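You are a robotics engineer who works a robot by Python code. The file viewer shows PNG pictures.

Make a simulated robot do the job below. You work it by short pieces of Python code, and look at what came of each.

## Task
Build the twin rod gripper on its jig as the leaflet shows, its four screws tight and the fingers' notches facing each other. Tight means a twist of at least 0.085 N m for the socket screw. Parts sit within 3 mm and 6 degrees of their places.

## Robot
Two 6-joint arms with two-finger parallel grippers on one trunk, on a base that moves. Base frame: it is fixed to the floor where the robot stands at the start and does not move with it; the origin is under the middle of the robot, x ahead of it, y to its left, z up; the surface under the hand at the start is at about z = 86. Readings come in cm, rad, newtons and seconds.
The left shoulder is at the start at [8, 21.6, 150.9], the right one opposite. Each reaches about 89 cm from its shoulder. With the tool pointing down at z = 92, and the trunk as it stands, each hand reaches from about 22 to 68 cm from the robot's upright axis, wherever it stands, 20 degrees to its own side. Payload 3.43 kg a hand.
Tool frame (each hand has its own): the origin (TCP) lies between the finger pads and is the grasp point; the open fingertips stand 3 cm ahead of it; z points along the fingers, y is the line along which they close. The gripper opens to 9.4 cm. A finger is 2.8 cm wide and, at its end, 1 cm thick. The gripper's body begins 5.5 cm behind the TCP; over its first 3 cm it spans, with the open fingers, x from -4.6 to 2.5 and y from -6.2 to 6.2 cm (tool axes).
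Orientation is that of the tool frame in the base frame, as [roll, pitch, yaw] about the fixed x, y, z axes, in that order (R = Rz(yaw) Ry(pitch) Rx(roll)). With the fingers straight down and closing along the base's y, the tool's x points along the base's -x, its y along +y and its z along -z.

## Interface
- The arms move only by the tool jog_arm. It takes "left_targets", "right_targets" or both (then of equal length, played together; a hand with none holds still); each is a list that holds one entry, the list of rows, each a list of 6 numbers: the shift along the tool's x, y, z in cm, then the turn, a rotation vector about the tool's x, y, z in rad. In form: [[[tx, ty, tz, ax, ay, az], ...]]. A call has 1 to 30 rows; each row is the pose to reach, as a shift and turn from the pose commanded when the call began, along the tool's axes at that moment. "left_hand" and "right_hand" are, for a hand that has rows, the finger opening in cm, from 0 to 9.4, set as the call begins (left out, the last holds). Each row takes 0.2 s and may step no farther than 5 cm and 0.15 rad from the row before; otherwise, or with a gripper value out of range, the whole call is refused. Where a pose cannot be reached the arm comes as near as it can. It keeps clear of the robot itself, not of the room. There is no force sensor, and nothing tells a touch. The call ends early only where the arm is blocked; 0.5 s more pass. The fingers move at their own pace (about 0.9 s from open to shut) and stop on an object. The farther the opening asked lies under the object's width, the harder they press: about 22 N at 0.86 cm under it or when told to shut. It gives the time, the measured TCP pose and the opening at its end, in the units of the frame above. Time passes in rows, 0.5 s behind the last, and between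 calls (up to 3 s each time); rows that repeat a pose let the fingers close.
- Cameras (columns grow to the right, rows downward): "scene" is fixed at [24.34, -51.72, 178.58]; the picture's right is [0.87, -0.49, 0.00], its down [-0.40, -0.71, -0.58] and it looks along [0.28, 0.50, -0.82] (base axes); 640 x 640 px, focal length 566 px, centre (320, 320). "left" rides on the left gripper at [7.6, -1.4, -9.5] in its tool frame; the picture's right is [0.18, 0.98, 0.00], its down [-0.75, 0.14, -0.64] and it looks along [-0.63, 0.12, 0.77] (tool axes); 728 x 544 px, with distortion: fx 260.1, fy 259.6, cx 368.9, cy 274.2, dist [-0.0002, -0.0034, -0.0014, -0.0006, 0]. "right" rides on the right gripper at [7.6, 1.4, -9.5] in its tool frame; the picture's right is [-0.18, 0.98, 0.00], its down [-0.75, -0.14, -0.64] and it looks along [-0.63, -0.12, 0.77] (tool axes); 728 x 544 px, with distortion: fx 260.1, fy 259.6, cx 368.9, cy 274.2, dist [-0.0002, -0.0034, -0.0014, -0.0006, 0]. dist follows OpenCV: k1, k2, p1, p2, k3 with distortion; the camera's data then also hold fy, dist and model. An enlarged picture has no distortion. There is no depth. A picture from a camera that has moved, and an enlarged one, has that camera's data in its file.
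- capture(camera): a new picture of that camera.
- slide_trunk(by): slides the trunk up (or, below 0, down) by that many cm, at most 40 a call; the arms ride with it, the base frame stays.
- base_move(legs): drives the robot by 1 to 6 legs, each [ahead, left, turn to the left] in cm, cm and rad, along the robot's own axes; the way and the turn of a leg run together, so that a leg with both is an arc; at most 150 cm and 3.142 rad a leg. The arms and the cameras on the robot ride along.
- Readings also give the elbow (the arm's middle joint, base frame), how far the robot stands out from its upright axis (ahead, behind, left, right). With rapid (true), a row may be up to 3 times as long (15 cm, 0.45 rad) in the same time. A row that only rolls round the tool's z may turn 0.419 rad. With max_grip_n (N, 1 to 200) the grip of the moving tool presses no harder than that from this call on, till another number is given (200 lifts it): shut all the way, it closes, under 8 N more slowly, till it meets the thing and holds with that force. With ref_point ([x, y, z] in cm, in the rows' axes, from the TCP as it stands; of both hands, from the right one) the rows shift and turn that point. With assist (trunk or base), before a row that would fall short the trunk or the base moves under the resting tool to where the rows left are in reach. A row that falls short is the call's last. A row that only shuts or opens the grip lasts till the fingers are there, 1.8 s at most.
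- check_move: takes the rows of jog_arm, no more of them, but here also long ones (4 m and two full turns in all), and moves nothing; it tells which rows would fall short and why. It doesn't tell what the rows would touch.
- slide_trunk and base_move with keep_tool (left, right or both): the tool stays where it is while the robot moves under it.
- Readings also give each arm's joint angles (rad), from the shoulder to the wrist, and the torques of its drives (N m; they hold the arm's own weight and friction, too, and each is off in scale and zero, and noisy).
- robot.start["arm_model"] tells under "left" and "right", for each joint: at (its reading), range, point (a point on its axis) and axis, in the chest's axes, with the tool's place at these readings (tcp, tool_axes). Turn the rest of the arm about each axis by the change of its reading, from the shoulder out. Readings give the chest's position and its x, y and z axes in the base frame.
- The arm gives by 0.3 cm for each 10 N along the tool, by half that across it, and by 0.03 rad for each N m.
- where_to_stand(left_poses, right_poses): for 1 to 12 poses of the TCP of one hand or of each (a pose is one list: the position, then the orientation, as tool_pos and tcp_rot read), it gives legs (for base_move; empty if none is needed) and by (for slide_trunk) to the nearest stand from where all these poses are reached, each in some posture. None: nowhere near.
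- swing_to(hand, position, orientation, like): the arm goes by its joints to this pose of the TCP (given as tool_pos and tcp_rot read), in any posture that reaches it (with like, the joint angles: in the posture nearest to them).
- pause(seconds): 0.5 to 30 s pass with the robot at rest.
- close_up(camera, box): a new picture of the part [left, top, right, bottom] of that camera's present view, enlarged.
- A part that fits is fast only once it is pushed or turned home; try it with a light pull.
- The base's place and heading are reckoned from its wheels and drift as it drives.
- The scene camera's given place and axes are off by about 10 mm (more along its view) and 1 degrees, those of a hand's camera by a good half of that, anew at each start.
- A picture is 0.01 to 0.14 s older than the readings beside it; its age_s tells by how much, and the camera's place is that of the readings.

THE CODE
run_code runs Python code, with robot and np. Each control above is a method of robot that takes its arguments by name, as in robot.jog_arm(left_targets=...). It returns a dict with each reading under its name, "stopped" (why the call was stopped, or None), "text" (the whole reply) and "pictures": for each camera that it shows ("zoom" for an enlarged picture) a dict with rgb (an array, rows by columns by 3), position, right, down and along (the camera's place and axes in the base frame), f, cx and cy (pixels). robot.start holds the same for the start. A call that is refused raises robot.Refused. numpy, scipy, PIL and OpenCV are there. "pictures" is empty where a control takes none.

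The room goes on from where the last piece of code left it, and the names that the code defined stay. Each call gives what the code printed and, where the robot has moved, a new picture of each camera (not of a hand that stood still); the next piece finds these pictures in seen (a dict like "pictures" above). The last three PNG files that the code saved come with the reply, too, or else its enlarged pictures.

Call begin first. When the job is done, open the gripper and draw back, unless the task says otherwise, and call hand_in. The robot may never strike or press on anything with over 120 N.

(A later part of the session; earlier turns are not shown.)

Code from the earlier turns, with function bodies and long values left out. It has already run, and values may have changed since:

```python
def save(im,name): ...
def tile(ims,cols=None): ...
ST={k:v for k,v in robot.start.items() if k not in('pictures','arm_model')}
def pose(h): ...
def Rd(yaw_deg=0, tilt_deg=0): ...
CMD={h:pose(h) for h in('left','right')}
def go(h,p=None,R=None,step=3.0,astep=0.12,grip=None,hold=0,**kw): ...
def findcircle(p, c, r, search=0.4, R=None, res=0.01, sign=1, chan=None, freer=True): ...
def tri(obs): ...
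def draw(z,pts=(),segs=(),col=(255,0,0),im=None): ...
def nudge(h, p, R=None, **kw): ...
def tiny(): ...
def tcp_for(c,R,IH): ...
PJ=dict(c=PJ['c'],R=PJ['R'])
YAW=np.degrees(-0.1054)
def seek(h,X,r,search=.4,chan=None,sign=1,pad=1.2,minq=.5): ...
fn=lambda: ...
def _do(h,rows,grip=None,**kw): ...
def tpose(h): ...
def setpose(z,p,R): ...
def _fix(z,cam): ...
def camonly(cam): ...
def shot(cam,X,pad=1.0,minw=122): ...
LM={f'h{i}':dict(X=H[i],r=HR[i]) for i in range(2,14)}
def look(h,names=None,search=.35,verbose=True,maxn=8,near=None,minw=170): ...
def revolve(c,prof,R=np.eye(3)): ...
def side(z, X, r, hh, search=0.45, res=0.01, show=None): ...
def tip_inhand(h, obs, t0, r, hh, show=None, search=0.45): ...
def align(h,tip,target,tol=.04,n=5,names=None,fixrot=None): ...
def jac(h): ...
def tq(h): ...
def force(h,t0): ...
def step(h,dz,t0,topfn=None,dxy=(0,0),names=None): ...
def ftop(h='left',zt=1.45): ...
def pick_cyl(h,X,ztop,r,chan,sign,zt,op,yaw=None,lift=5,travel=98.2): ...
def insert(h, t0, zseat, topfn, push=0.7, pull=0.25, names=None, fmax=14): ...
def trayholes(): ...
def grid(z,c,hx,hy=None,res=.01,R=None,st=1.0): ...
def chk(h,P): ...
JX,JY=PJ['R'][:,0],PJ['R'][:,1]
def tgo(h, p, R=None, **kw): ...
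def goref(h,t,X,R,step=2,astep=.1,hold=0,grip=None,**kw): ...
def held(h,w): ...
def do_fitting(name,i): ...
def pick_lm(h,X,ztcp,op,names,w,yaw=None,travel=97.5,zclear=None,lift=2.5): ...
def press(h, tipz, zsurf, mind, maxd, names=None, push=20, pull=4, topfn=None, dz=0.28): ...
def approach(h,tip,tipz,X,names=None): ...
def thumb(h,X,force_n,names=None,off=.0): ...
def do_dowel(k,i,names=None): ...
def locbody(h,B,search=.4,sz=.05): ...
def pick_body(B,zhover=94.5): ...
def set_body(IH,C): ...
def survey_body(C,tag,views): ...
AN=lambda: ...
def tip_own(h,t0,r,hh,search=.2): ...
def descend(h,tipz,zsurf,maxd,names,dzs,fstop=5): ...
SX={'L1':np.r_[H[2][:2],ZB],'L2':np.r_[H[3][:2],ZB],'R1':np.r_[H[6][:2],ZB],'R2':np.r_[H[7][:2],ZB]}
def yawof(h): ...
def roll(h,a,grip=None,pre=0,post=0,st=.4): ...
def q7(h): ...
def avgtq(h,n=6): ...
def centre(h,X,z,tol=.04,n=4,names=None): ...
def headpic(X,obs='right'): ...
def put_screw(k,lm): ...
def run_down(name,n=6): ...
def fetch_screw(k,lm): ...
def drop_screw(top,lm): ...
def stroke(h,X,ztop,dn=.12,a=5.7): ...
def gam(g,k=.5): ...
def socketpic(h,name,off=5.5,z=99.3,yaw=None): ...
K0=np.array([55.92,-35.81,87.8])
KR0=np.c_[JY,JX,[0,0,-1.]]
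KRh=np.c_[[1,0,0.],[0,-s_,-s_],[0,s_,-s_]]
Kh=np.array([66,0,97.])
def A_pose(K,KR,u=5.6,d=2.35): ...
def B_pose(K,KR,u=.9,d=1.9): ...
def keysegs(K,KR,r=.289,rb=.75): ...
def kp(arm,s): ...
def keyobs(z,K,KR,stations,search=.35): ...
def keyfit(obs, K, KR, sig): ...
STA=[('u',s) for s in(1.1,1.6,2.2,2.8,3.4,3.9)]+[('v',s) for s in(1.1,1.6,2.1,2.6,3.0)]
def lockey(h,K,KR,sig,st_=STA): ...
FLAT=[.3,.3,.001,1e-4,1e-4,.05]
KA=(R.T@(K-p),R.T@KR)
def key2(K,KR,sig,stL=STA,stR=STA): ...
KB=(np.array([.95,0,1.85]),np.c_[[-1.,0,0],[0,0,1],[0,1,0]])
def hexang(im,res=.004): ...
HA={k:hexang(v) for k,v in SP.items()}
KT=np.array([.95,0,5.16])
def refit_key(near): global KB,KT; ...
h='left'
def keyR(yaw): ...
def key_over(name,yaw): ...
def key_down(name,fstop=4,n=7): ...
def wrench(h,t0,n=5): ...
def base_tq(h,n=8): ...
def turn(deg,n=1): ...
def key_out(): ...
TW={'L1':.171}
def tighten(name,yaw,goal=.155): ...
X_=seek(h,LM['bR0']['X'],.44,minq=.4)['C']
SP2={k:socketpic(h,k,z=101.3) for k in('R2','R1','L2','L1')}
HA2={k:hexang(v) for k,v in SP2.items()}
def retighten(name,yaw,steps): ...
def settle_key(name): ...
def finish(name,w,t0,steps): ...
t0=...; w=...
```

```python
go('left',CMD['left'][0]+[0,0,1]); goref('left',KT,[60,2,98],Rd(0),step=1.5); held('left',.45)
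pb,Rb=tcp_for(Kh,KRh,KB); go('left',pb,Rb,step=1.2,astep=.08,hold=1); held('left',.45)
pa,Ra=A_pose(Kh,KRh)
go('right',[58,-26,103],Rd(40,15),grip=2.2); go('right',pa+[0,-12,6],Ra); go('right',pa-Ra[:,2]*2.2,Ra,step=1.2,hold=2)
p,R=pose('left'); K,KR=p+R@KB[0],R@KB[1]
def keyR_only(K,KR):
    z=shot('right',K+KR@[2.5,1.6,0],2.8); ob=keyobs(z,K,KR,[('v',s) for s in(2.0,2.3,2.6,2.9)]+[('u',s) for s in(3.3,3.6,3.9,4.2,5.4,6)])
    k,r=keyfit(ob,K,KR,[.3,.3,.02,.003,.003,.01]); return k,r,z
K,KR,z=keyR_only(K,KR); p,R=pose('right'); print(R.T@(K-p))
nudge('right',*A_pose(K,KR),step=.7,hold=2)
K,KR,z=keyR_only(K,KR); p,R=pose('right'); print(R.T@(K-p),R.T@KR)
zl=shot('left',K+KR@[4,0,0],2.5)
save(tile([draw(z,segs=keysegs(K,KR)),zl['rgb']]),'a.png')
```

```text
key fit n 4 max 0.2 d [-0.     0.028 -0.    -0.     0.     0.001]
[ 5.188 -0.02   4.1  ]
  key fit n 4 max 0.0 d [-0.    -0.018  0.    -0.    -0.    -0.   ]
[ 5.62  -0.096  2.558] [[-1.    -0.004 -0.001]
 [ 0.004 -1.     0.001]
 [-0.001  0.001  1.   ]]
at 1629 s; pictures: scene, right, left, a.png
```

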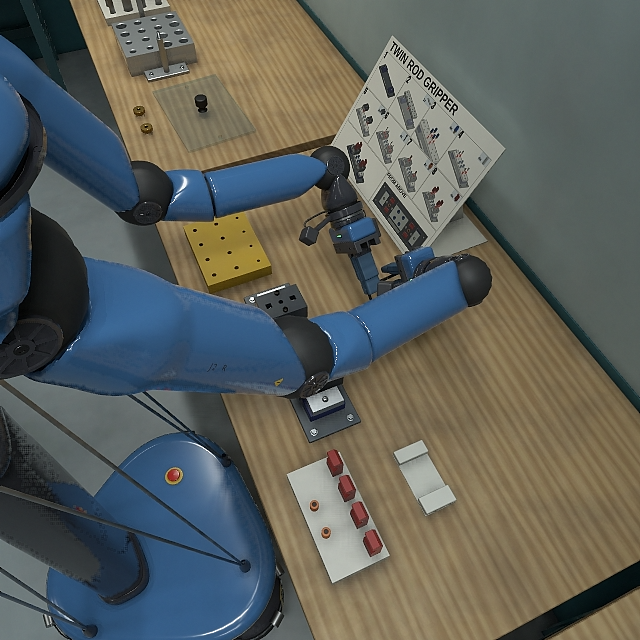

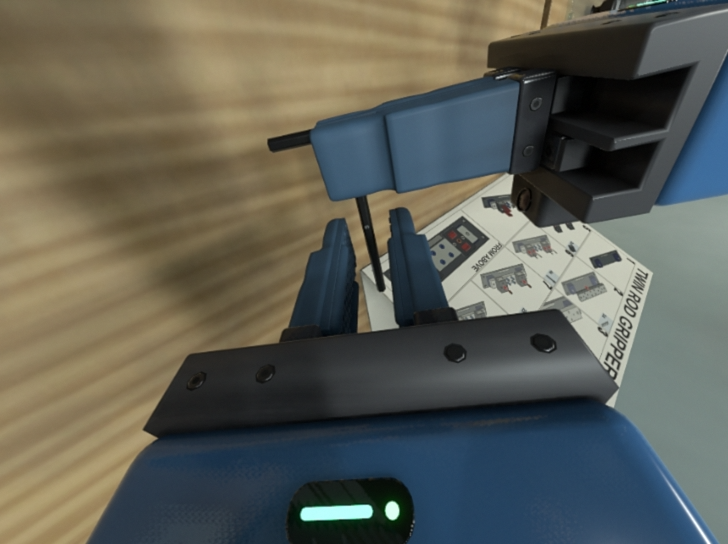

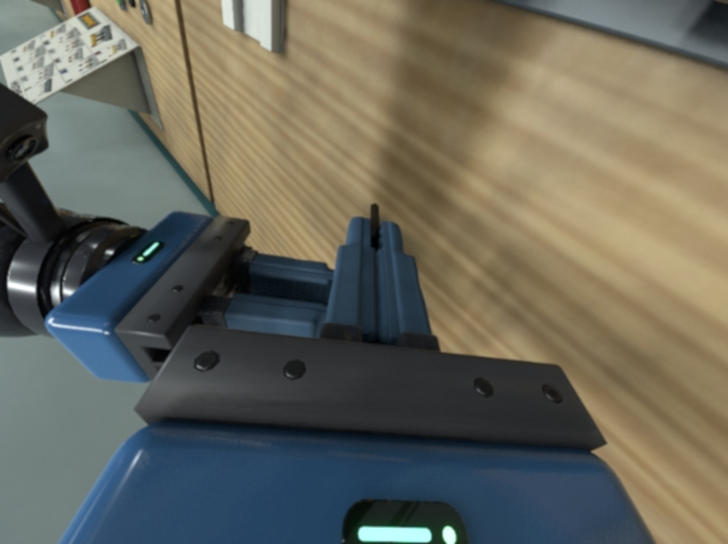

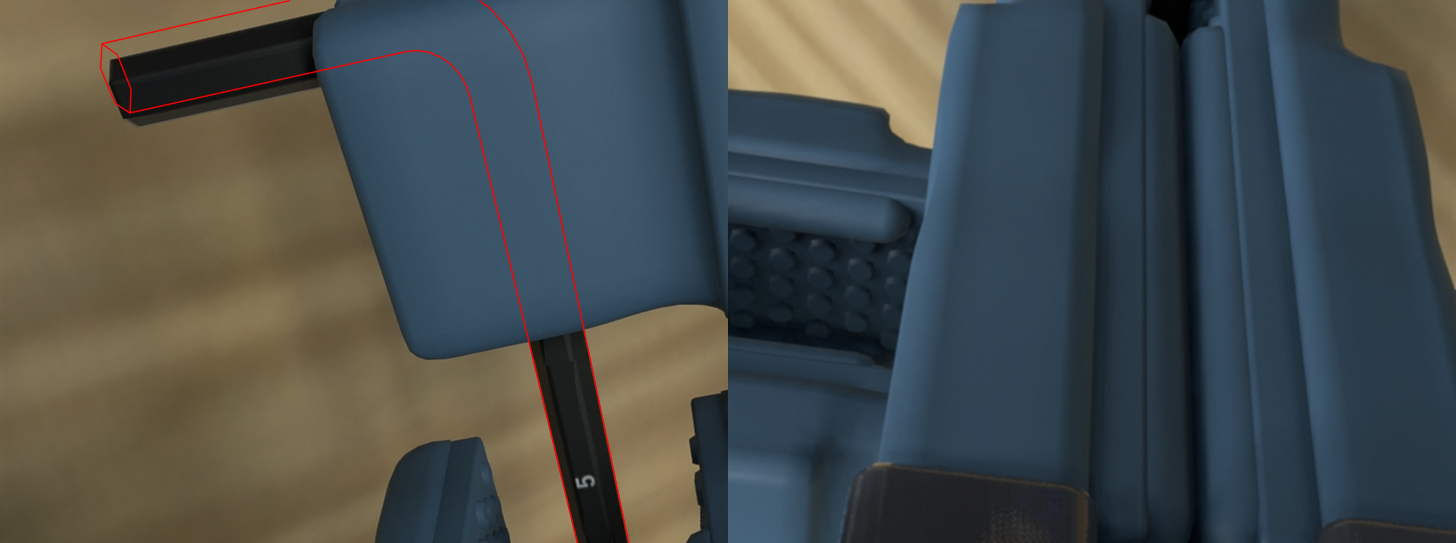

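```python
go('right',CMD['right'][0]+CMD['right'][1]@[0,-.08,.3],hold=2)
go('right',grip=0,hold=6); print(ST['right_grip_width'],tq('left'),tq('right')); held('right',.49)
go('left',grip=2.0,hold=4); go('left',CMD['left'][0]-CMD['left'][1][:,2]*2.6,step=.7,hold=2); held('right',.49)
p,R=pose('right'); K,KR=lockey('right',p+R@KA[0],R@KA[1],[.3,.1,.05,.02,.01,.02]); 
zl=shot('left',K+KR@[1.5,1.2,0],2.3); ob=keyobs(lockey.z,K,KR,STA)+keyobs(zl,K,KR,STA,search=.5)
K,KR=keyfit(ob,K,KR,[.3,.1,.4,.2,.03,.02]); KA2=(R.T@(K-p),R.T@KR); print(KA2)
save(tile([draw(lockey.z,segs=keysegs(K,KR)),draw(zl,segs=keysegs(K,KR))]),'a.png')
```

```text
0.48 [-0.56 16.99 10.39  0.92 -0.16 -0.09] [ 0.64 19.81  6.07  0.89 -0.04 -0.05]
  key fit n 7 max 0.3 d [ 0.065  0.022 -0.001 -0.     0.     0.001]
  key fit n 18 max 1.3 d [-0.033 -0.012 -0.178  0.01  -0.001 -0.002]
(array([5.517, 0.002, 2.211]), array([[-1.   ,  0.002,  0.001],
       [-0.002, -1.   ,  0.005],
       [ 0.001,  0.005,  1.   ]]))
at 1635 s; pictures: scene, right, left, a.png
```

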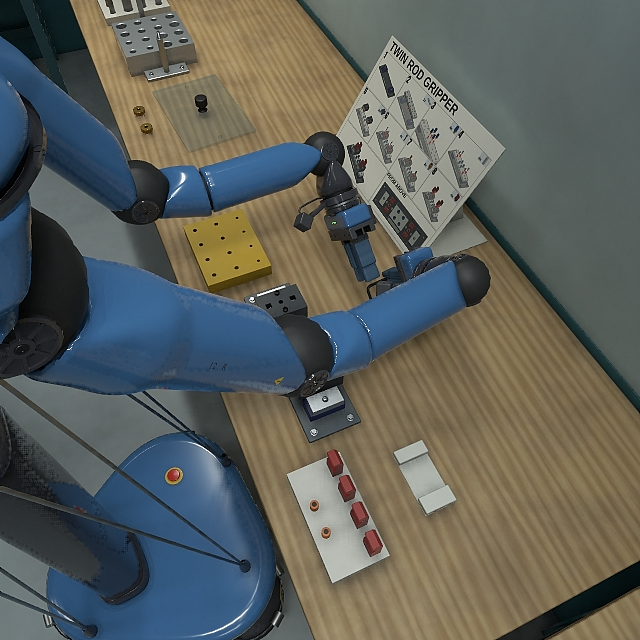

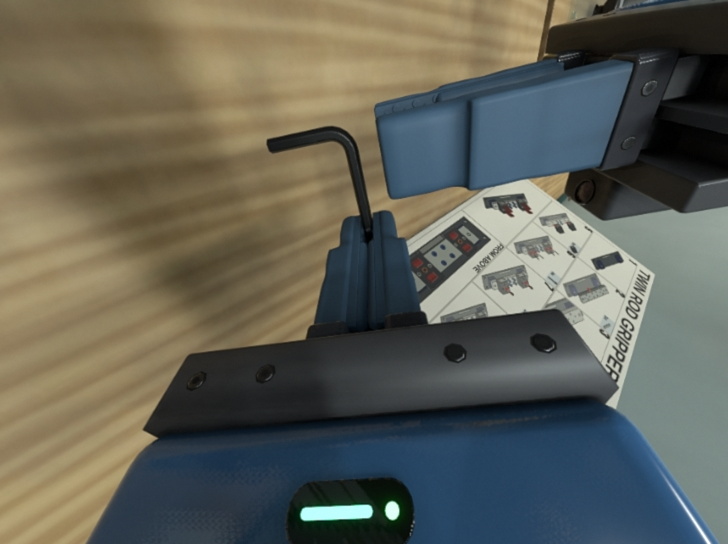

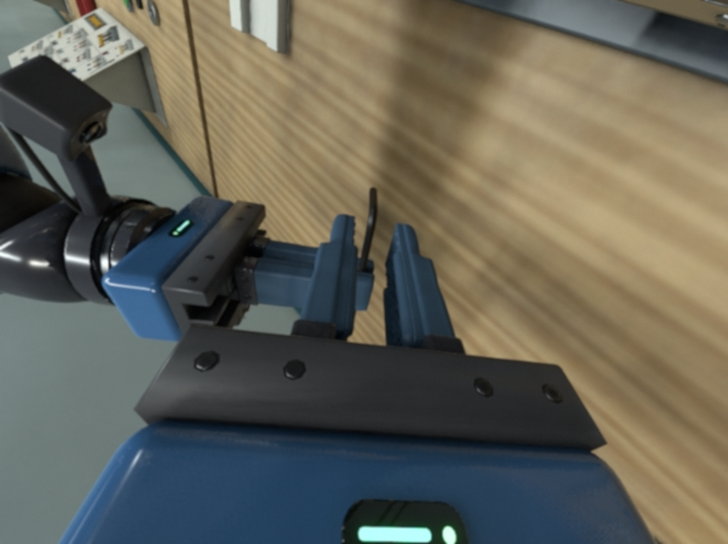

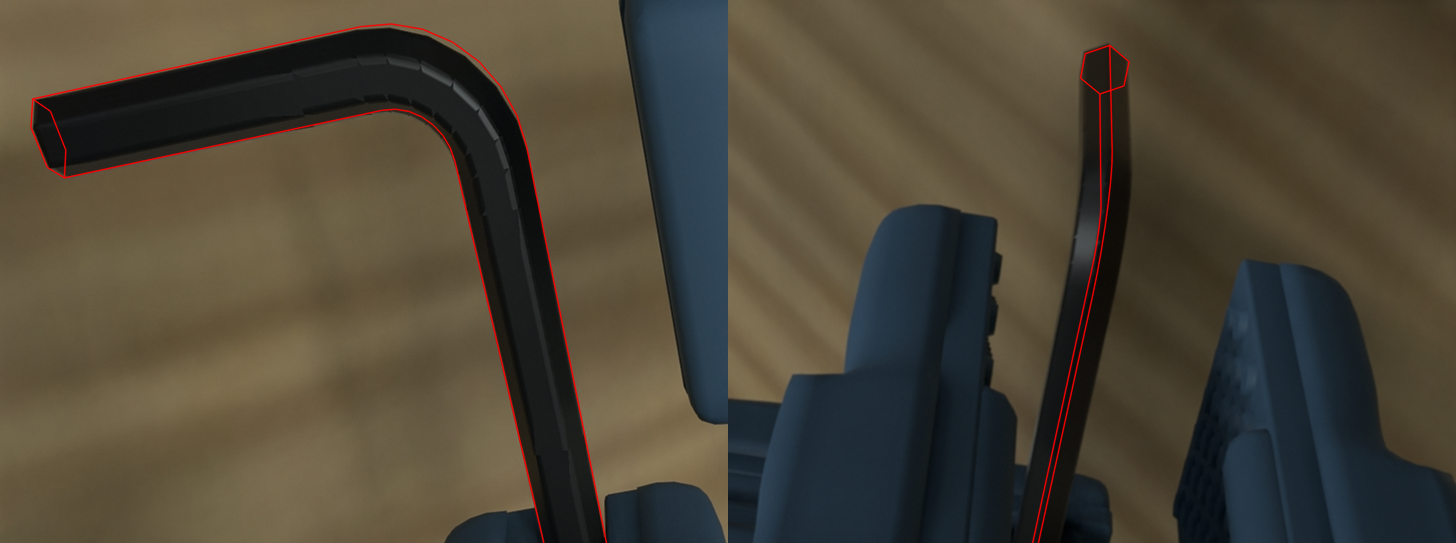

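```python
go('left',CMD['left'][0]-CMD['left'][1][:,2]*5,step=1.5); go('left',[58,24,102],Rd(-40,10),grip=7)
h='right'; go(h,CMD[h][0]+[0,-8,2],step=1.5); go(h,[62,-26,98],Rd(30),step=1.5,astep=.08)
pk,Rk=tcp_for(K0+[.05,-.05,0],KR0,KA2); go(h,pk+[0,0,3],Rk,step=1.2,astep=.08); go(h,pk+[0,0,.6],step=.8,hold=2); held(h,.49)
nudge(h,pk+[0,0,.4],Rk,hold=2); t0=tq(h)
for i in range(7):
    go(h,CMD[h][0]+[0,0,-.12],hold=2); F=force(h,t0); print(pose(h)[0]-pk,np.round(F,1))
    if F[2]>2.5: break
go(h,grip=2.2,hold=5); go(h,CMD[h][0]+[0,0,4],step=1,hold=2)
K,KR=lockey(h,K0,KR0,FLAT); save(draw(lockey.z,segs=keysegs(K0,KR0)),'a.png')
VW=[]
for p,y,t in [([46,-31,99],-6,0),([42,-32,99],84,0),([44,-28,99],-96,0)]:
    go(h,np.r_[CMD[h][0][:2],99]); go(h,p,Rd(y,t),grip=7,hold=3); VW.append(shot(h,[41.5,-31,89],8))
save(tile([z['rgb'] for z in VW],2),'b.png')
```

```text
[-0.092 -0.067  0.122] [-0.4 -0.1 -1. ]
[ 0.028  0.013 -0.008] [-0.2  0.1 -0.3]
[ 0.018  0.053 -0.098] [-0.3  0.  -0.3]
[-0.012  0.083 -0.128] [ 0.6 -0.6  1.6]
[-0.012  0.083 -0.128] [-0.4  1.2  5.9]
  key fit n 9 max 0.2 d [-0.032  0.031  0.    -0.     0.     0.001]
at 1669 s; pictures: scene, right, left, a.png, b.png
```

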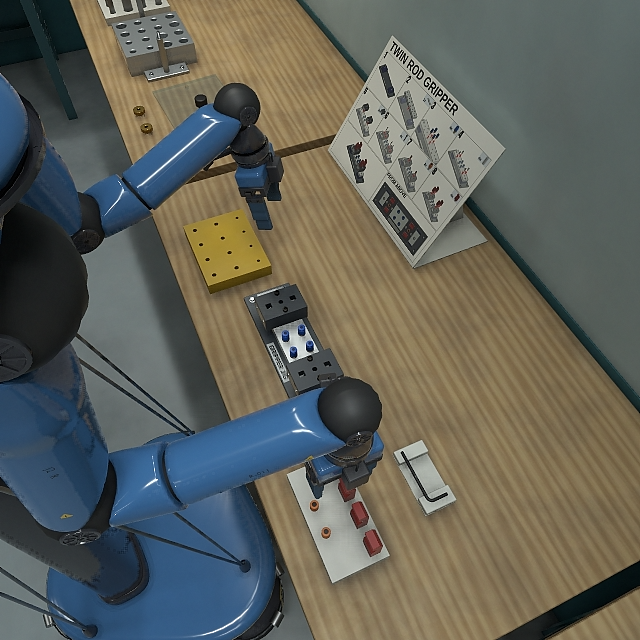

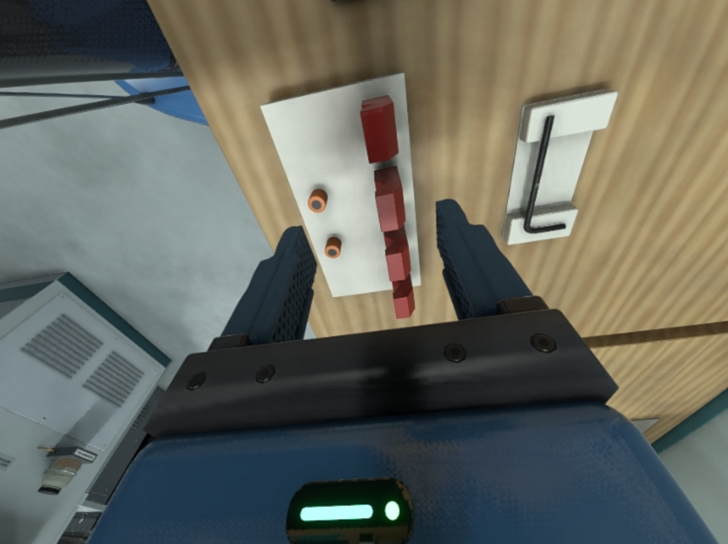

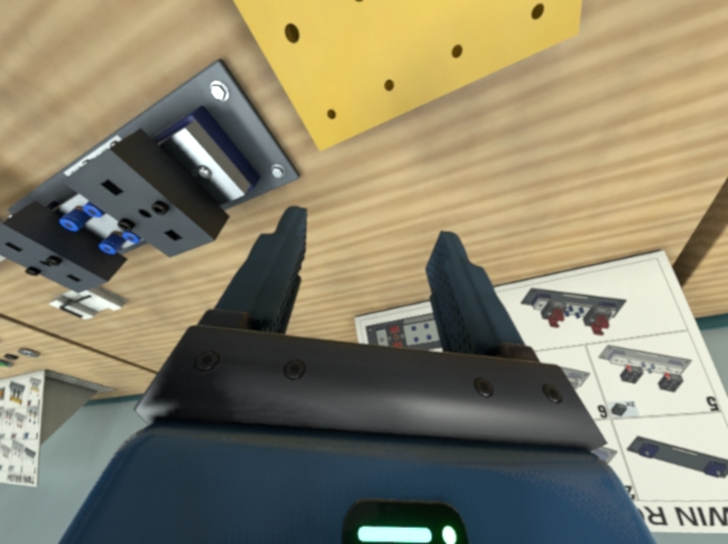

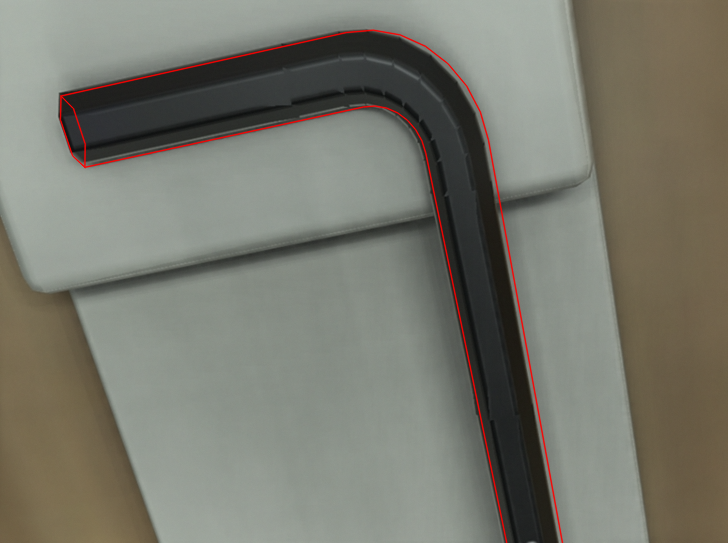

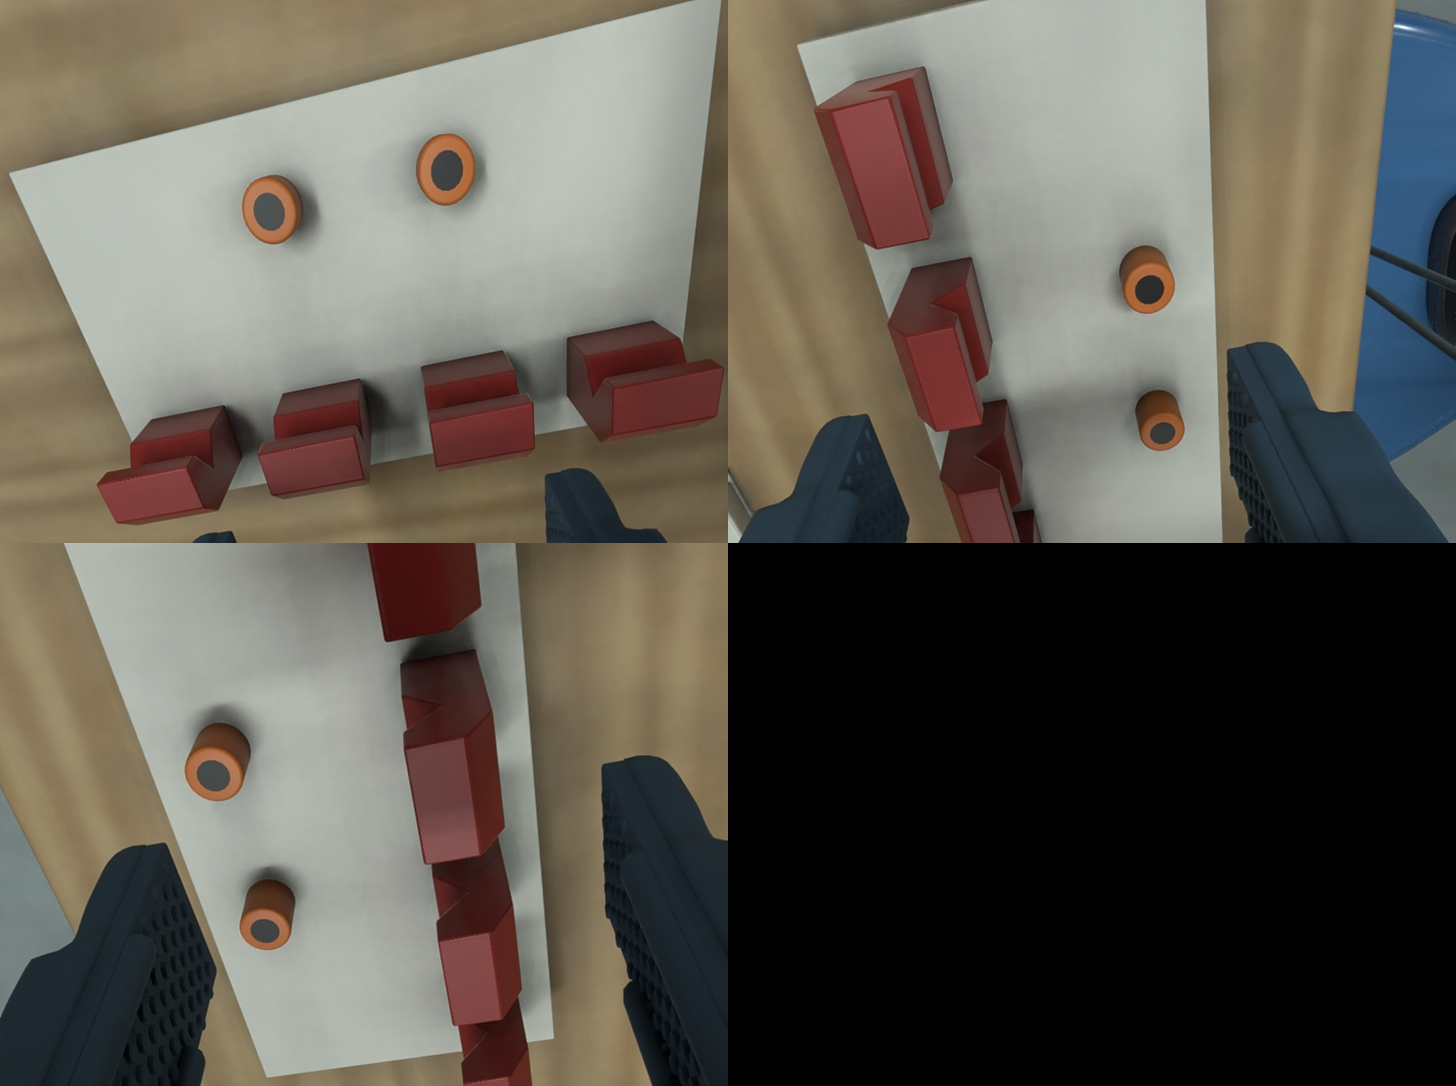

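```python
w0,w1,w2=VW
O=dict(P1=[(w0,447,170),(w1,434,433),(w2,213,232)],P2=[(w0,269,211),(w1,421,289),(w2,265,387)],
G4mm=[(w0,98,488),(w1,162,98)],G4mp=[(w0,187,471),(w1,204,236)],G4pp=[(w0,205,508),(w1,148,247)],G4pm=[(w0,117,523),(w1,102,112)],
G3mm=[(w0,260,456),(w1,226,324),(w2,455,482)],G3mp=[(w0,352,435),(w1,254,425),(w2,438,397)],G3pp=[(w0,363,479),(w1,206,431),(w2,488,391)],G3pm=[(w0,272,494),(w1,172,335),(w2,503,475)],
G2mm=[(w0,432,427),(w2,425,320)],G2mp=[(w0,531,405),(w2,406,207)],G2pp=[(w0,534,447),(w2,467,196)],G2pm=[(w0,436,467),(w2,481,312)],
G4bm=[(w0,146,421),(w1,197,68)],G4bp=[(w0,224,406),(w1,224,182)],G2bm=[(w0,503,352),(w2,401,121)],Tmm=[(w0,10,174),(w2,268,534)],Tpm=[(w1,69,45),(w2,553,495)])
W={}
for k,o in O.items(): W[k],e=tri(o); print(k,W[k],PJ['R'].T@(W[k]-[44,-31,0]),e)
for z in VW:
    for k in('P1','P2'):
        f=findcircle(z,W[k],.35,.3,chan=[1,0,0]); print(k,f and (round(f['r'],3),round(f['q'],2)),end=' ')
tiny()
```

```text
P1 [ 39.508 -27.45   89.519] [-4.849  3.087 89.517] [0.065, 0.111, 0.082]
P2 [ 39.017 -31.926  89.516] [-4.867 -1.417 89.516] [0.068, 0.103, 0.07]
G4mm [ 43.113 -38.141  93.161] [-0.139 -7.165 93.163] [0.009, 0.009]
G4mp [ 43.352 -35.672  93.125] [-0.161 -4.684 93.127] [0.02, 0.02]
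G4pp [ 44.546 -35.785  92.985] [ 1.038 -4.672 92.987] [0.027, 0.027]
G4pm [ 44.231 -38.265  93.124] [ 0.985 -7.171 93.127] [0.06, 0.06]
G3mm [ 43.594 -33.727  92.949] [-0.126 -2.725 92.95 ] [0.019, 0.04, 0.059]
G3mp [ 43.814 -31.188  93.006] [-0.174 -0.177 93.006] [0.089, 0.097, 0.07]
G3pp [ 44.979 -31.336  93.02 ] [ 1.    -0.202 93.02 ] [0.032, 0.128, 0.118]
G3pm [ 44.76  -33.86   92.946] [ 1.048 -2.734 92.947] [0.073, 0.14, 0.075]
G2mm [ 44.071 -29.212  93.031] [-0.127  1.815 93.031] [0.089, 0.089]
G2mp [ 44.32  -26.766  92.935] [-0.136  4.274 92.933] [0.048, 0.048]
G2pp [ 45.448 -26.869  92.915] [ 0.996  4.29  92.913] [0.007, 0.007]
G2pm [ 45.193 -29.395  92.928] [ 1.008  1.751 92.928] [0.053, 0.053]
G4bm [ 43.001 -38.158  88.588] [-0.249 -7.195 88.591] [0.067, 0.067]
G4bp [ 43.367 -35.662  88.255] [-0.148 -4.675 88.256] [0.057, 0.057]
G2bm [ 44.325 -26.723  88.043] [-0.135  4.316 88.042] [0.051, 0.051]
Tmm [ 36.293 -38.431  87.961] [-6.891 -8.172 87.963] [0.022, 0.022]
Tpm [ 45.798 -39.39   88.057] [ 2.662 -8.126 88.06 ] [0.067, 0.067]
P1 (np.float64(0.391), np.float64(0.72)) P2 (np.float64(0.391), np.float64(0.69)) P1 (np.float64(0.387), np.float64(0.77)) P2 (np.float64(0.387), np.float64(0.8)) P1 (np.float64(0.39), np.float64(0.71)) P2 (np.float64(0.389), np.float64(0.76))
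at 1669 s; pictures: t.png
```

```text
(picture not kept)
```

```python
go('left',[54.5,25,101],Rd(-88,28),grip=8,hold=1)
h='right'
go(h,[44,-28,99],Rd(-6)); 
top=pick_cyl(h,W['P1'],89.52,.39,[1,0,0],1,1.9,2.6,yaw=YAW+90,travel=99)
print(ST['right_grip_width'])
go(h,np.r_[CMD[h][0][:2],100.8],step=1.5); X=LM['bL0']['X']
go(h,np.r_[X[:2]+[0,-1],100.8],Rd(YAW),step=1.5,hold=2); print(ST['right_grip_width'])
look(h,AN()); look('left',AN(),near=X,minw=122); SH=[]
tip=tip_inhand(h,'left',[top[0],0,top[2]+2.0],.39,.22,SH)
p,R=tpose(h); zl=shot('left',p+R@[0,0,3.5],1.5)
save(tile([grid(zl,p+R@[tip[0],0,3.5],2,R=np.c_[[0,0,1.],JX,-JY],st=.5),SH[0]]),'a.png')
```

```text
pick err [ 0.006 -0.003] z 91.18
  grip 1.27
  top in tool [-0.001 -0.03   1.66 ]
1.27
1.27
  look right: n=6 max=1.1 d=[0.053 0.134 0.013] [ 0.001  0.    -0.001] tcp=[ 51.683   6.564 100.903]
  look left: n=1 max=0.2 d=[-0.027  0.023 -0.069] [ 0.001  0.    -0.   ] tcp=[ 54.823  25.023 101.021]
  side: off -0.03 r 0.4 s 12.7 tip in tool [0.029 0.    3.66 ]
at 1692 s; pictures: scene, right, left, a.png
```

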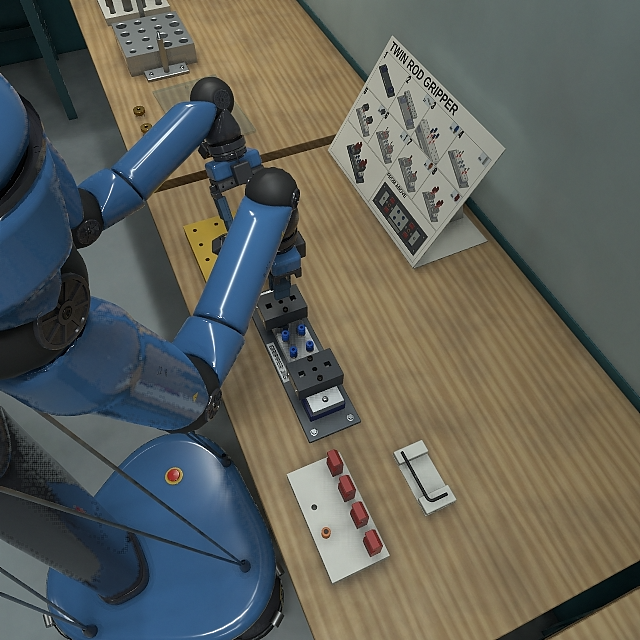

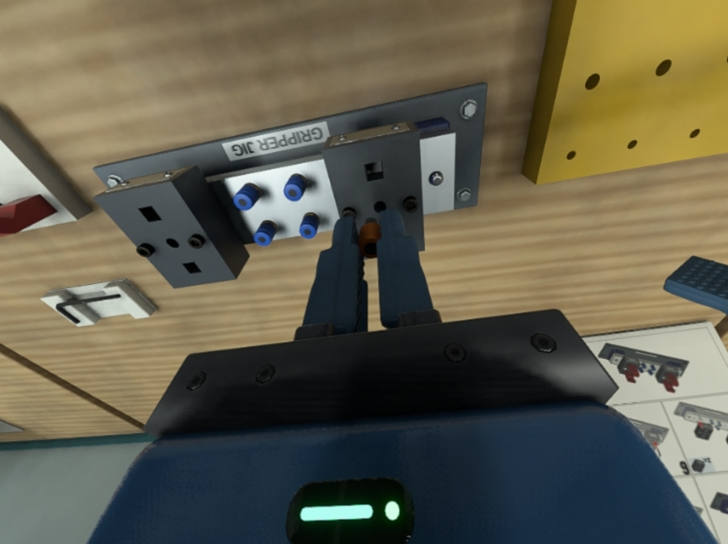

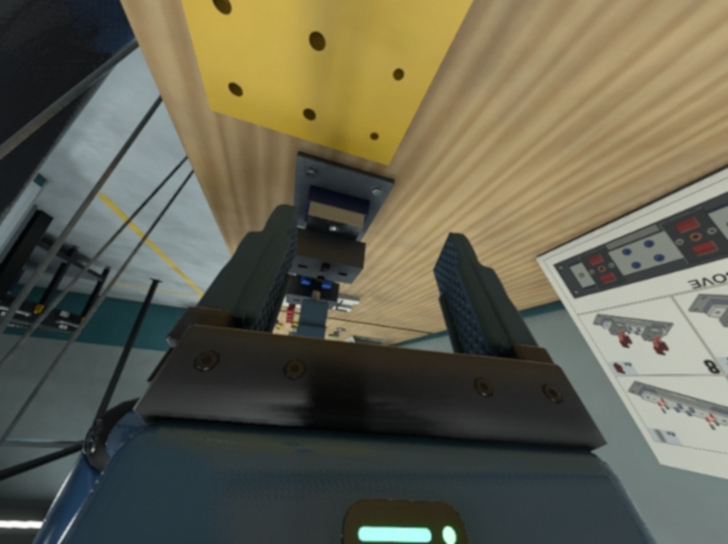

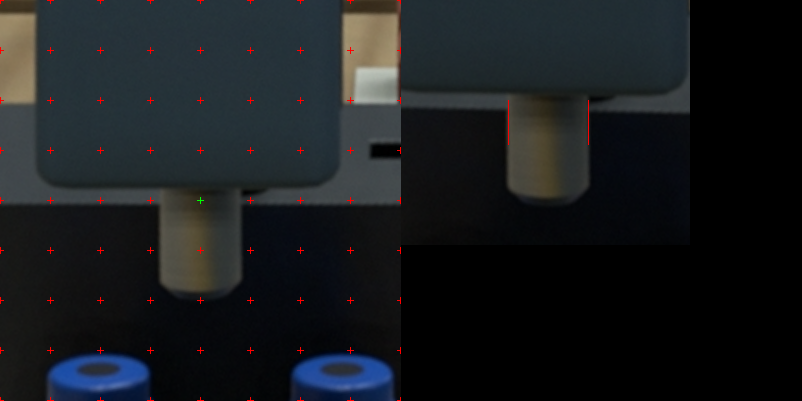

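```python
def ptop(zt):
    p,R=tpose('right'); f=seek('right',p+R@[0,0,zt],.39,chan=[1,0,0],minq=.35); return np.round(R.T@(f['C']-p),3)
def put_plug(top,tip,lm):
    h='right'; X=LM[lm]['X']; tipz=top[2]+2.7
    go(h,np.r_[X[:2],100.3],Rd(YAW+90),step=1.5,hold=2); held(h,1.27)
    look(h,AN(),verbose=False); tgo(h,R=Rd(YAW+90),p=tpose(h)[0],hold=1)
    approach(h,tip,tipz,X,AN()); held(h,1.27); del LM[lm]
    d=press(h,tipz,X[2],.9,1.6,names=AN(),push=19,pull=4,topfn=lambda:ptop(top[2]))
    go(h,grip=2.2,hold=4); go(h,CMD[h][0]+[0,0,3],step=1,hold=1)
    look(h,AN(),verbose=False); f=seek(h,X+[0,0,1.5],.39,chan=[1,0,0]); print('  seated top',f['C']-X); return f['C']
tip[1]=-.02
PT1=put_plug(top,tip,'bL0'); tiny()
```

```text
align err [ 0.024 -0.035] tip z 95.39 n 2
   align err [-0.046 -0.061] tip z 95.039 n 2
   align err [-0.04   0.006] tip z 94.996 n 2
   cmd z 98.47 true [51.914  7.085 98.415] F [-0.2  0.  -0.3] top [-0.005 -0.027  1.66 ]
   cmd z 98.19 true [51.966  7.128 98.067] F [-0.3 -0.2 -0.6] top [-0.005 -0.028  1.66 ]
   cmd z 97.91 true [52.005  7.133 97.866] F [0.  0.2 0.1] top [-0.005 -0.027  1.66 ]
   cmd z 97.63 true [52.001  7.188 97.529] F [-0.4 -0.9  0.7] top [-0.004 -0.028  1.66 ]
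   cmd z 97.35 true [52.033  7.187 97.306] F [-0.8 -0.6 -0.4] top [-0.004 -0.028  1.66 ]
   cmd z 97.07 true [51.99   7.149 97.138] F [-0.7  0.7  1.5] top [-0.005 -0.028  1.66 ]
   cmd z 96.79 true [51.995  7.149 97.142] F [-1.  -1.1  8.9] top [-0.005 -0.026  1.66 ]
   cmd z 96.51 true [51.996  7.15  97.142] F [-1.5 -2.7 14.3] top [-0.006 -0.028  1.66 ]
   cmd z 96.37 true [52.     7.159 97.089] F [-2.  -2.9 16.3] top [-0.031 -0.034  1.66 ]
  depth 1.266
   cmd z 96.98 true [52.     7.159 97.09 ] F [-1.  -0.7  4.6] top [-0.03  -0.035  1.66 ]
  seated top [0.011 0.018 1.5  ]
at 1710 s; pictures: scene, right, t.png
```

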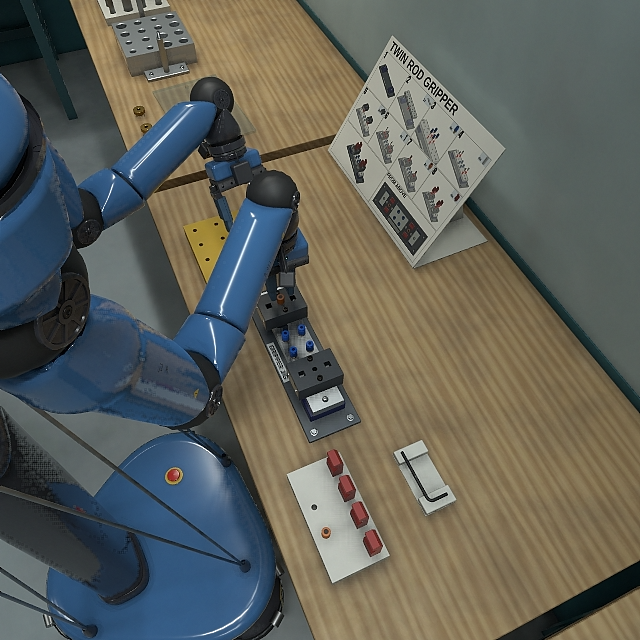

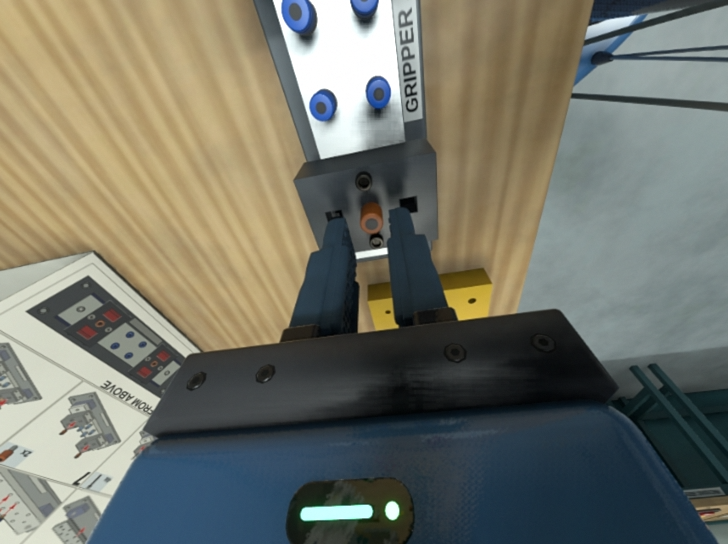

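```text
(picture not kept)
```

```python
def pulltest(h,t0,names):
    z0=look(h,names,verbose=False)[0][2]; zc=CMD[h][0][2]
    for i in range(6):
        go(h,CMD[h][0]+[0,0,.1],hold=2); F=force(h,t0)[2]; dz=look(h,names,verbose=False)[0][2]-z0
        if F<-4.5 or dz>.15: break
    print('  pull F',round(F,1),'rise',round(dz,3),'FAST' if dz<.08 and F<-4 else 'LOOSE?')
    go(h,np.r_[CMD[h][0][:2],zc],hold=2); return dz<.08 and F<-4
tgo(h,np.r_[PT1[:2],97.25],step=.8,hold=2); align(h,np.array([0,-.02,2.]),PT1,tol=.06,n=2,names=AN()); t0=tq(h)
go(h,grip=0,hold=6); held(h,1.27); pulltest(h,t0,AN())
go(h,grip=2.2,hold=4); go(h,CMD[h][0]+[0,0,3.4],step=1,hold=1)
LM['bpL']=dict(X=PT1,r=.39,chan=[1,0,0])
go(h,[48,-14,101]); go(h,[42,-28,100])
top=pick_cyl(h,W['P2'],89.52,.39,[1,0,0],1,2.05,2.6,yaw=YAW+90,travel=99)
go(h,np.r_[CMD[h][0][:2],100.8],step=1.5); X=LM['bR0']['X']
go(h,np.r_[X[:2],100.8],Rd(YAW),step=1.5,hold=2); held(h,1.27)
look(h,AN()); look('left',AN(),near=X,minw=122); SH=[]
tip=tip_inhand(h,'left',[top[0],-.02,top[2]+2.1],.39,.2,SH,search=.2); save(SH[0],'s.png')
if abs(tip[0]-top[0])>.12: raise RuntimeError('disagree')
def press(h,tipz,zsurf,mind,maxd,names=None,push=20,pull=4,topfn=None,dz=.28):
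    t0=tq(h); 
    for i in range(14):
        p,R=step(h,-dz,t0,topfn,names=names); F=force(h,t0)[2]; d=zsurf-(p[2]-tipz)
        if F>8: break
        if d>maxd: raise RuntimeError('too deep: slipped or empty')
    if d<mind: raise RuntimeError(f'jam at depth {d}')
    p,R=step(h,-.035*max(push-F,0),t0,topfn,names=names); d=zsurf-(p[2]-tipz); F=force(h,t0)[2]; print('  depth',round(d,3))
    go(h,CMD[h][0]+[0,0,.035*F],step=.3,hold=2)
    if pull: pulltest(h,t0,names)
    return d
PT2=put_plug(top,tip,'bR0'); LM['bpR']=dict(X=PT2,r=.39,chan=[1,0,0])
```

```text
align err [-0.025 -0.031] tip z 95.174 n 2
  pull F 0.8 rise 0.244 LOOSE?
STOPPED None ["right hand out of reach, approached as far as the arm can: row 2 (row 2: the arm would meet the robot's body; short by 0.9 cm and 0.0 rad)"]
Traceback (most recent call last):
  File "code5", line 23, in go
    return path(h,P,grip,**kw)
  File "code6", line 42, in path
    r=_do(h,[rel(h,a,b) for a,b in P[i:i+30]],grip if i==0 else None,**kw)
  File "code32", line 5, in _do
    TP.pop(h,None); return _do0(h,rows,grip,**kw)
                           ~~~~^^^^^^^^^^^^^^^^^^
  File "code6", line 32, in _do
    raise RuntimeError('move ended early')
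RuntimeError: move ended early
at 1725 s; pictures: scene, right, 4542_zoom.png, 4544_zoom.png, 4546_zoom.png
```

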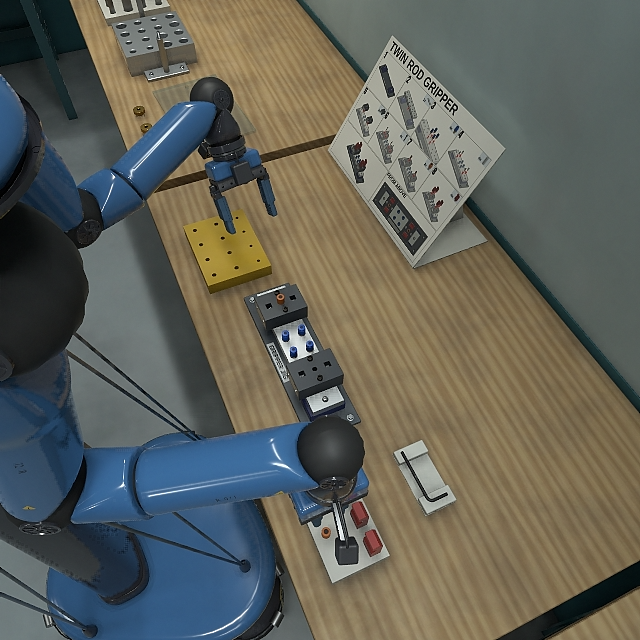

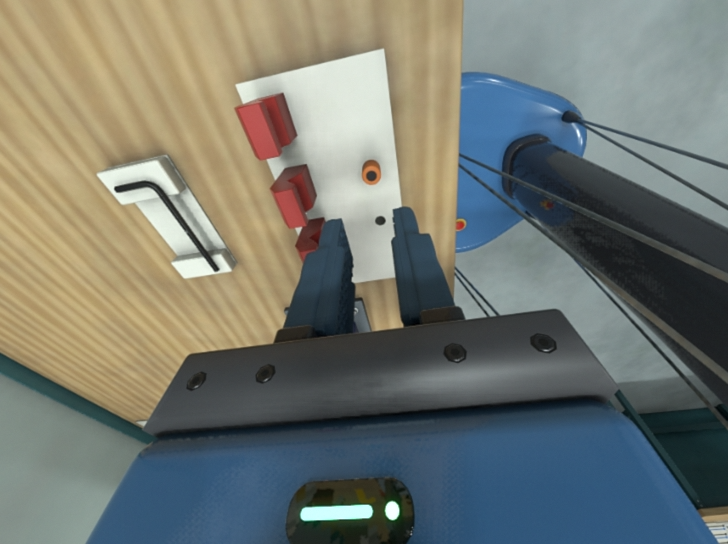

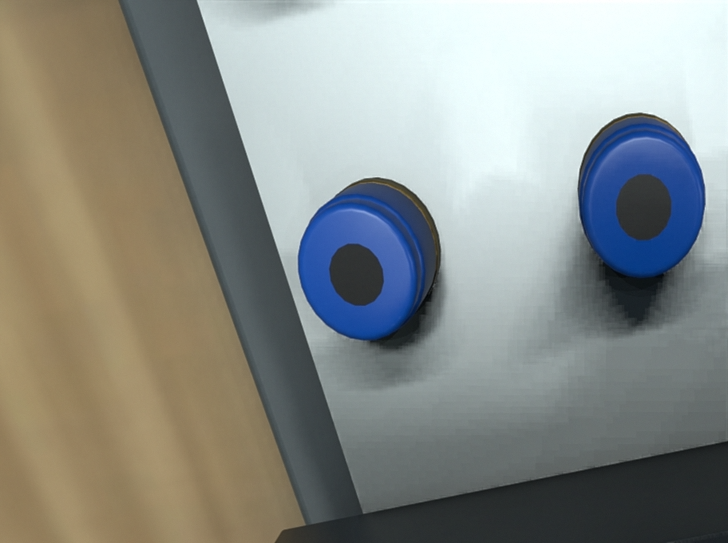

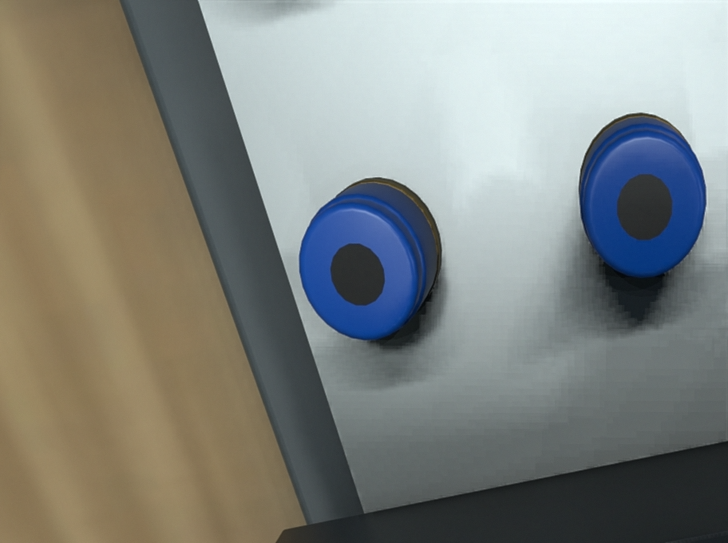

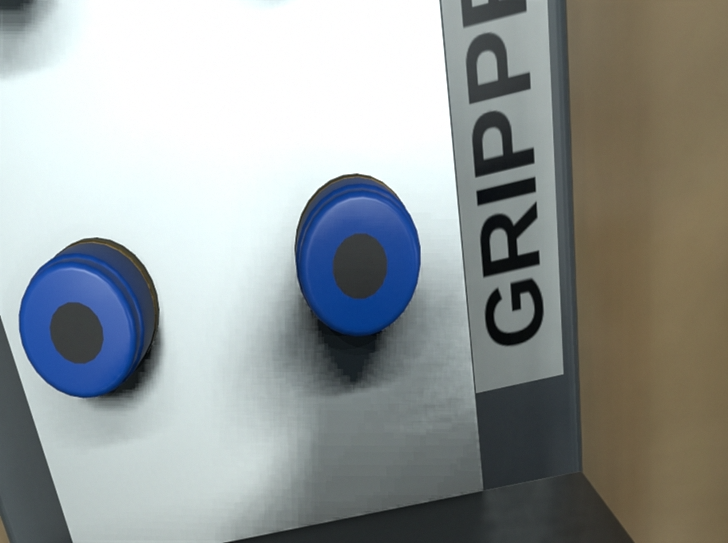

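```python
def press(h,tipz,zsurf,mind,maxd,names=None,push=20,pull=4,topfn=None,dz=.28):
    t0=tq(h); 
    for i in range(14):
        p,R=step(h,-dz,t0,topfn,names=names); F=force(h,t0)[2]; d=zsurf-(p[2]-tipz)
        if F>8: break
        if d>maxd: raise RuntimeError('too deep: slipped or empty')
    if d<mind: raise RuntimeError(f'jam at depth {d}')
    p,R=step(h,-.035*max(push-F,0),t0,topfn,names=names); d=zsurf-(p[2]-tipz); F=force(h,t0)[2]; print('  depth',round(d,3))
    go(h,CMD[h][0]+[0,0,.035*F],step=.3,hold=2)
    if pull: pulltest(h,t0,names)
    return d
h='right'; go(h,[46,-24,100.5],Rd(YAW+90)); go(h,np.r_[PT1[:2],100.5],step=2,hold=1)
FN=[k for k in LM if k[0]=='f']
def thumb(h,X,force_n,names=None,off=.0):
    R=CMD[h][1]; c=np.asarray(X)+R[:,1]*off
    go(h,np.r_[c[:2],X[2]+4],grip=0,step=1.5,hold=5); look(h,names,verbose=False); tgo(h,np.r_[c[:2],X[2]+3.25],hold=2); t0=tq(h)
    for i in range(9):
        p,_=step(h,-.28,t0,names=names)
        if force(h,t0)[2]>force_n-4: break
    print('  tips at',round(p[2]-3-X[2],3))
    go(h,np.r_[CMD[h][0][:2],X[2]+4.2],step=.7)
thumb(h,PT1,34,FN)
go(h,grip=2.2,hold=4); look(h,FN,verbose=False); tgo(h,np.r_[PT1[:2],97.3],step=.8,hold=2); align(h,np.array([0,-.02,2.]),PT1,tol=.06,n=2,names=FN); t0=tq(h)
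go(h,grip=0,hold=6); held(h,1.27); pulltest(h,t0,FN); tiny()
```

```text
cmd z 98.42 true [52.085  7.183 98.519] F [ 0.1 -0.5  2.9]
   cmd z 98.14 true [52.086  7.194 98.511] F [-1.1 -1.5 10.6]
   cmd z 97.86 true [52.085  7.19  98.514] F [ 1.1 -1.9 13.4]
   cmd z 97.58 true [52.065  7.208 98.507] F [ 0.2 -4.  19.4]
   cmd z 97.30 true [52.065  7.201 98.515] F [ 1.1 -4.3 23.9]
   cmd z 97.02 true [52.072  7.212 98.509] F [-1.7 -3.9 28.6]
   cmd z 96.74 true [52.069  7.219 98.51 ] F [-0.  -6.5 35.6]
  tips at 0.015
   align err [ 0.052 -0.048] tip z 95.36 n 2
   align err [ 0.045 -0.055] tip z 95.335 n 2
   align err [-0.028  0.016] tip z 95.377 n 2
  pull F -6.1 rise 0.002 FAST
at 1747 s; pictures: scene, right, t.png
```

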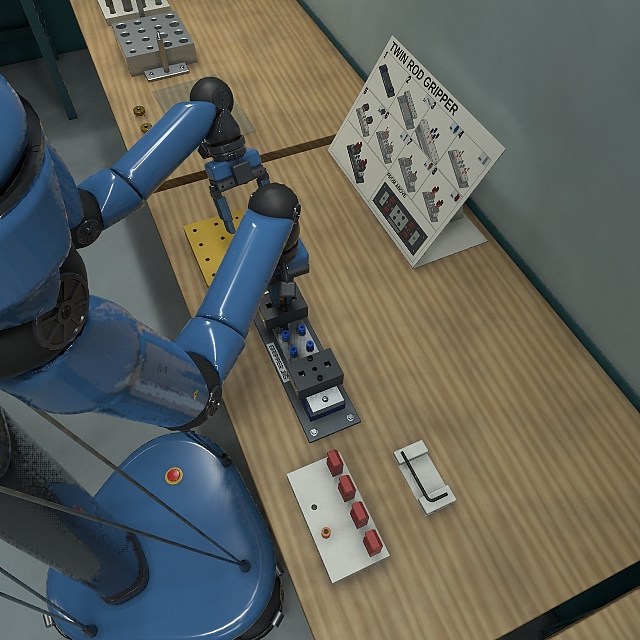

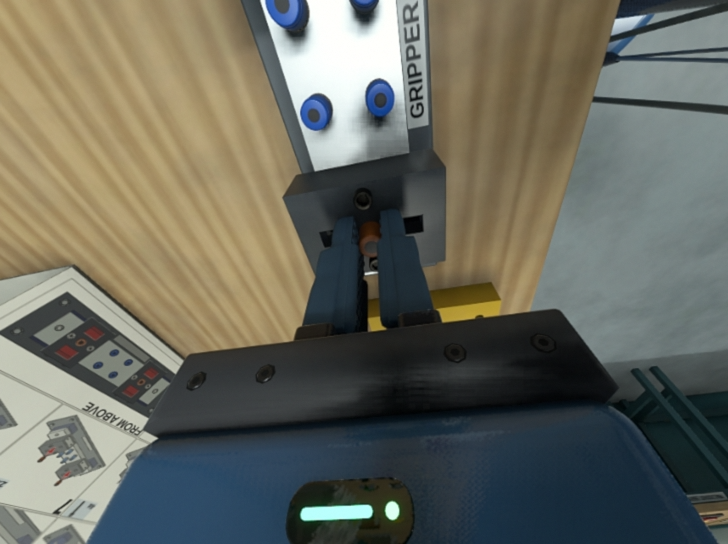

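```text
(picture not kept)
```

```python
go(h,grip=2.2,hold=4); go(h,CMD[h][0]+[0,0,3.4],step=1,hold=1)
look(h,FN,verbose=False); f=seek(h,PT1,.39,chan=[1,0,0]); print(f['C']-PT1); LM['bpL']['X']=PT1=f['C']
go(h,[48,-14,101]); go(h,[44,-30,97.5])
top=pick_cyl(h,W['P2'],89.52,.39,[1,0,0],1,2.1,2.6,yaw=YAW+90,travel=96.5)
go(h,[40,-31,97.5]); go(h,[43,-30,99.5],step=1.5); go(h,[46,-24,100.8],step=1.5); X=LM['bR0']['X']
go(h,np.r_[X[:2],100.8],Rd(YAW),step=1.5,hold=2); held(h,1.27)
look(h,AN()); look('left',AN(),near=X,minw=122); SH=[]
tip=tip_inhand(h,'left',[top[0],-.02,top[2]+2.1],.39,.2,SH,search=.2); save(SH[0],'s.png')
```

```text
[ 0.007 -0.006  0.   ]
STOPPED None ["right hand out of reach, approached as far as the arm can: row 2 (row 2: the arm would meet the robot's body; short by 0.9 cm and 0.0 rad)"]
Traceback (most recent call last):
  File "code5", line 23, in go
    return path(h,P,grip,**kw)
  File "code6", line 42, in path
    r=_do(h,[rel(h,a,b) for a,b in P[i:i+30]],grip if i==0 else None,**kw)
  File "code32", line 5, in _do
    TP.pop(h,None); return _do0(h,rows,grip,**kw)
                           ~~~~^^^^^^^^^^^^^^^^^^
  File "code6", line 32, in _do
    raise RuntimeError('move ended early')
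RuntimeError: move ended early
at 1756 s; pictures: scene, right, 4593_zoom.png, 4594_zoom.png, 4595_zoom.png
```

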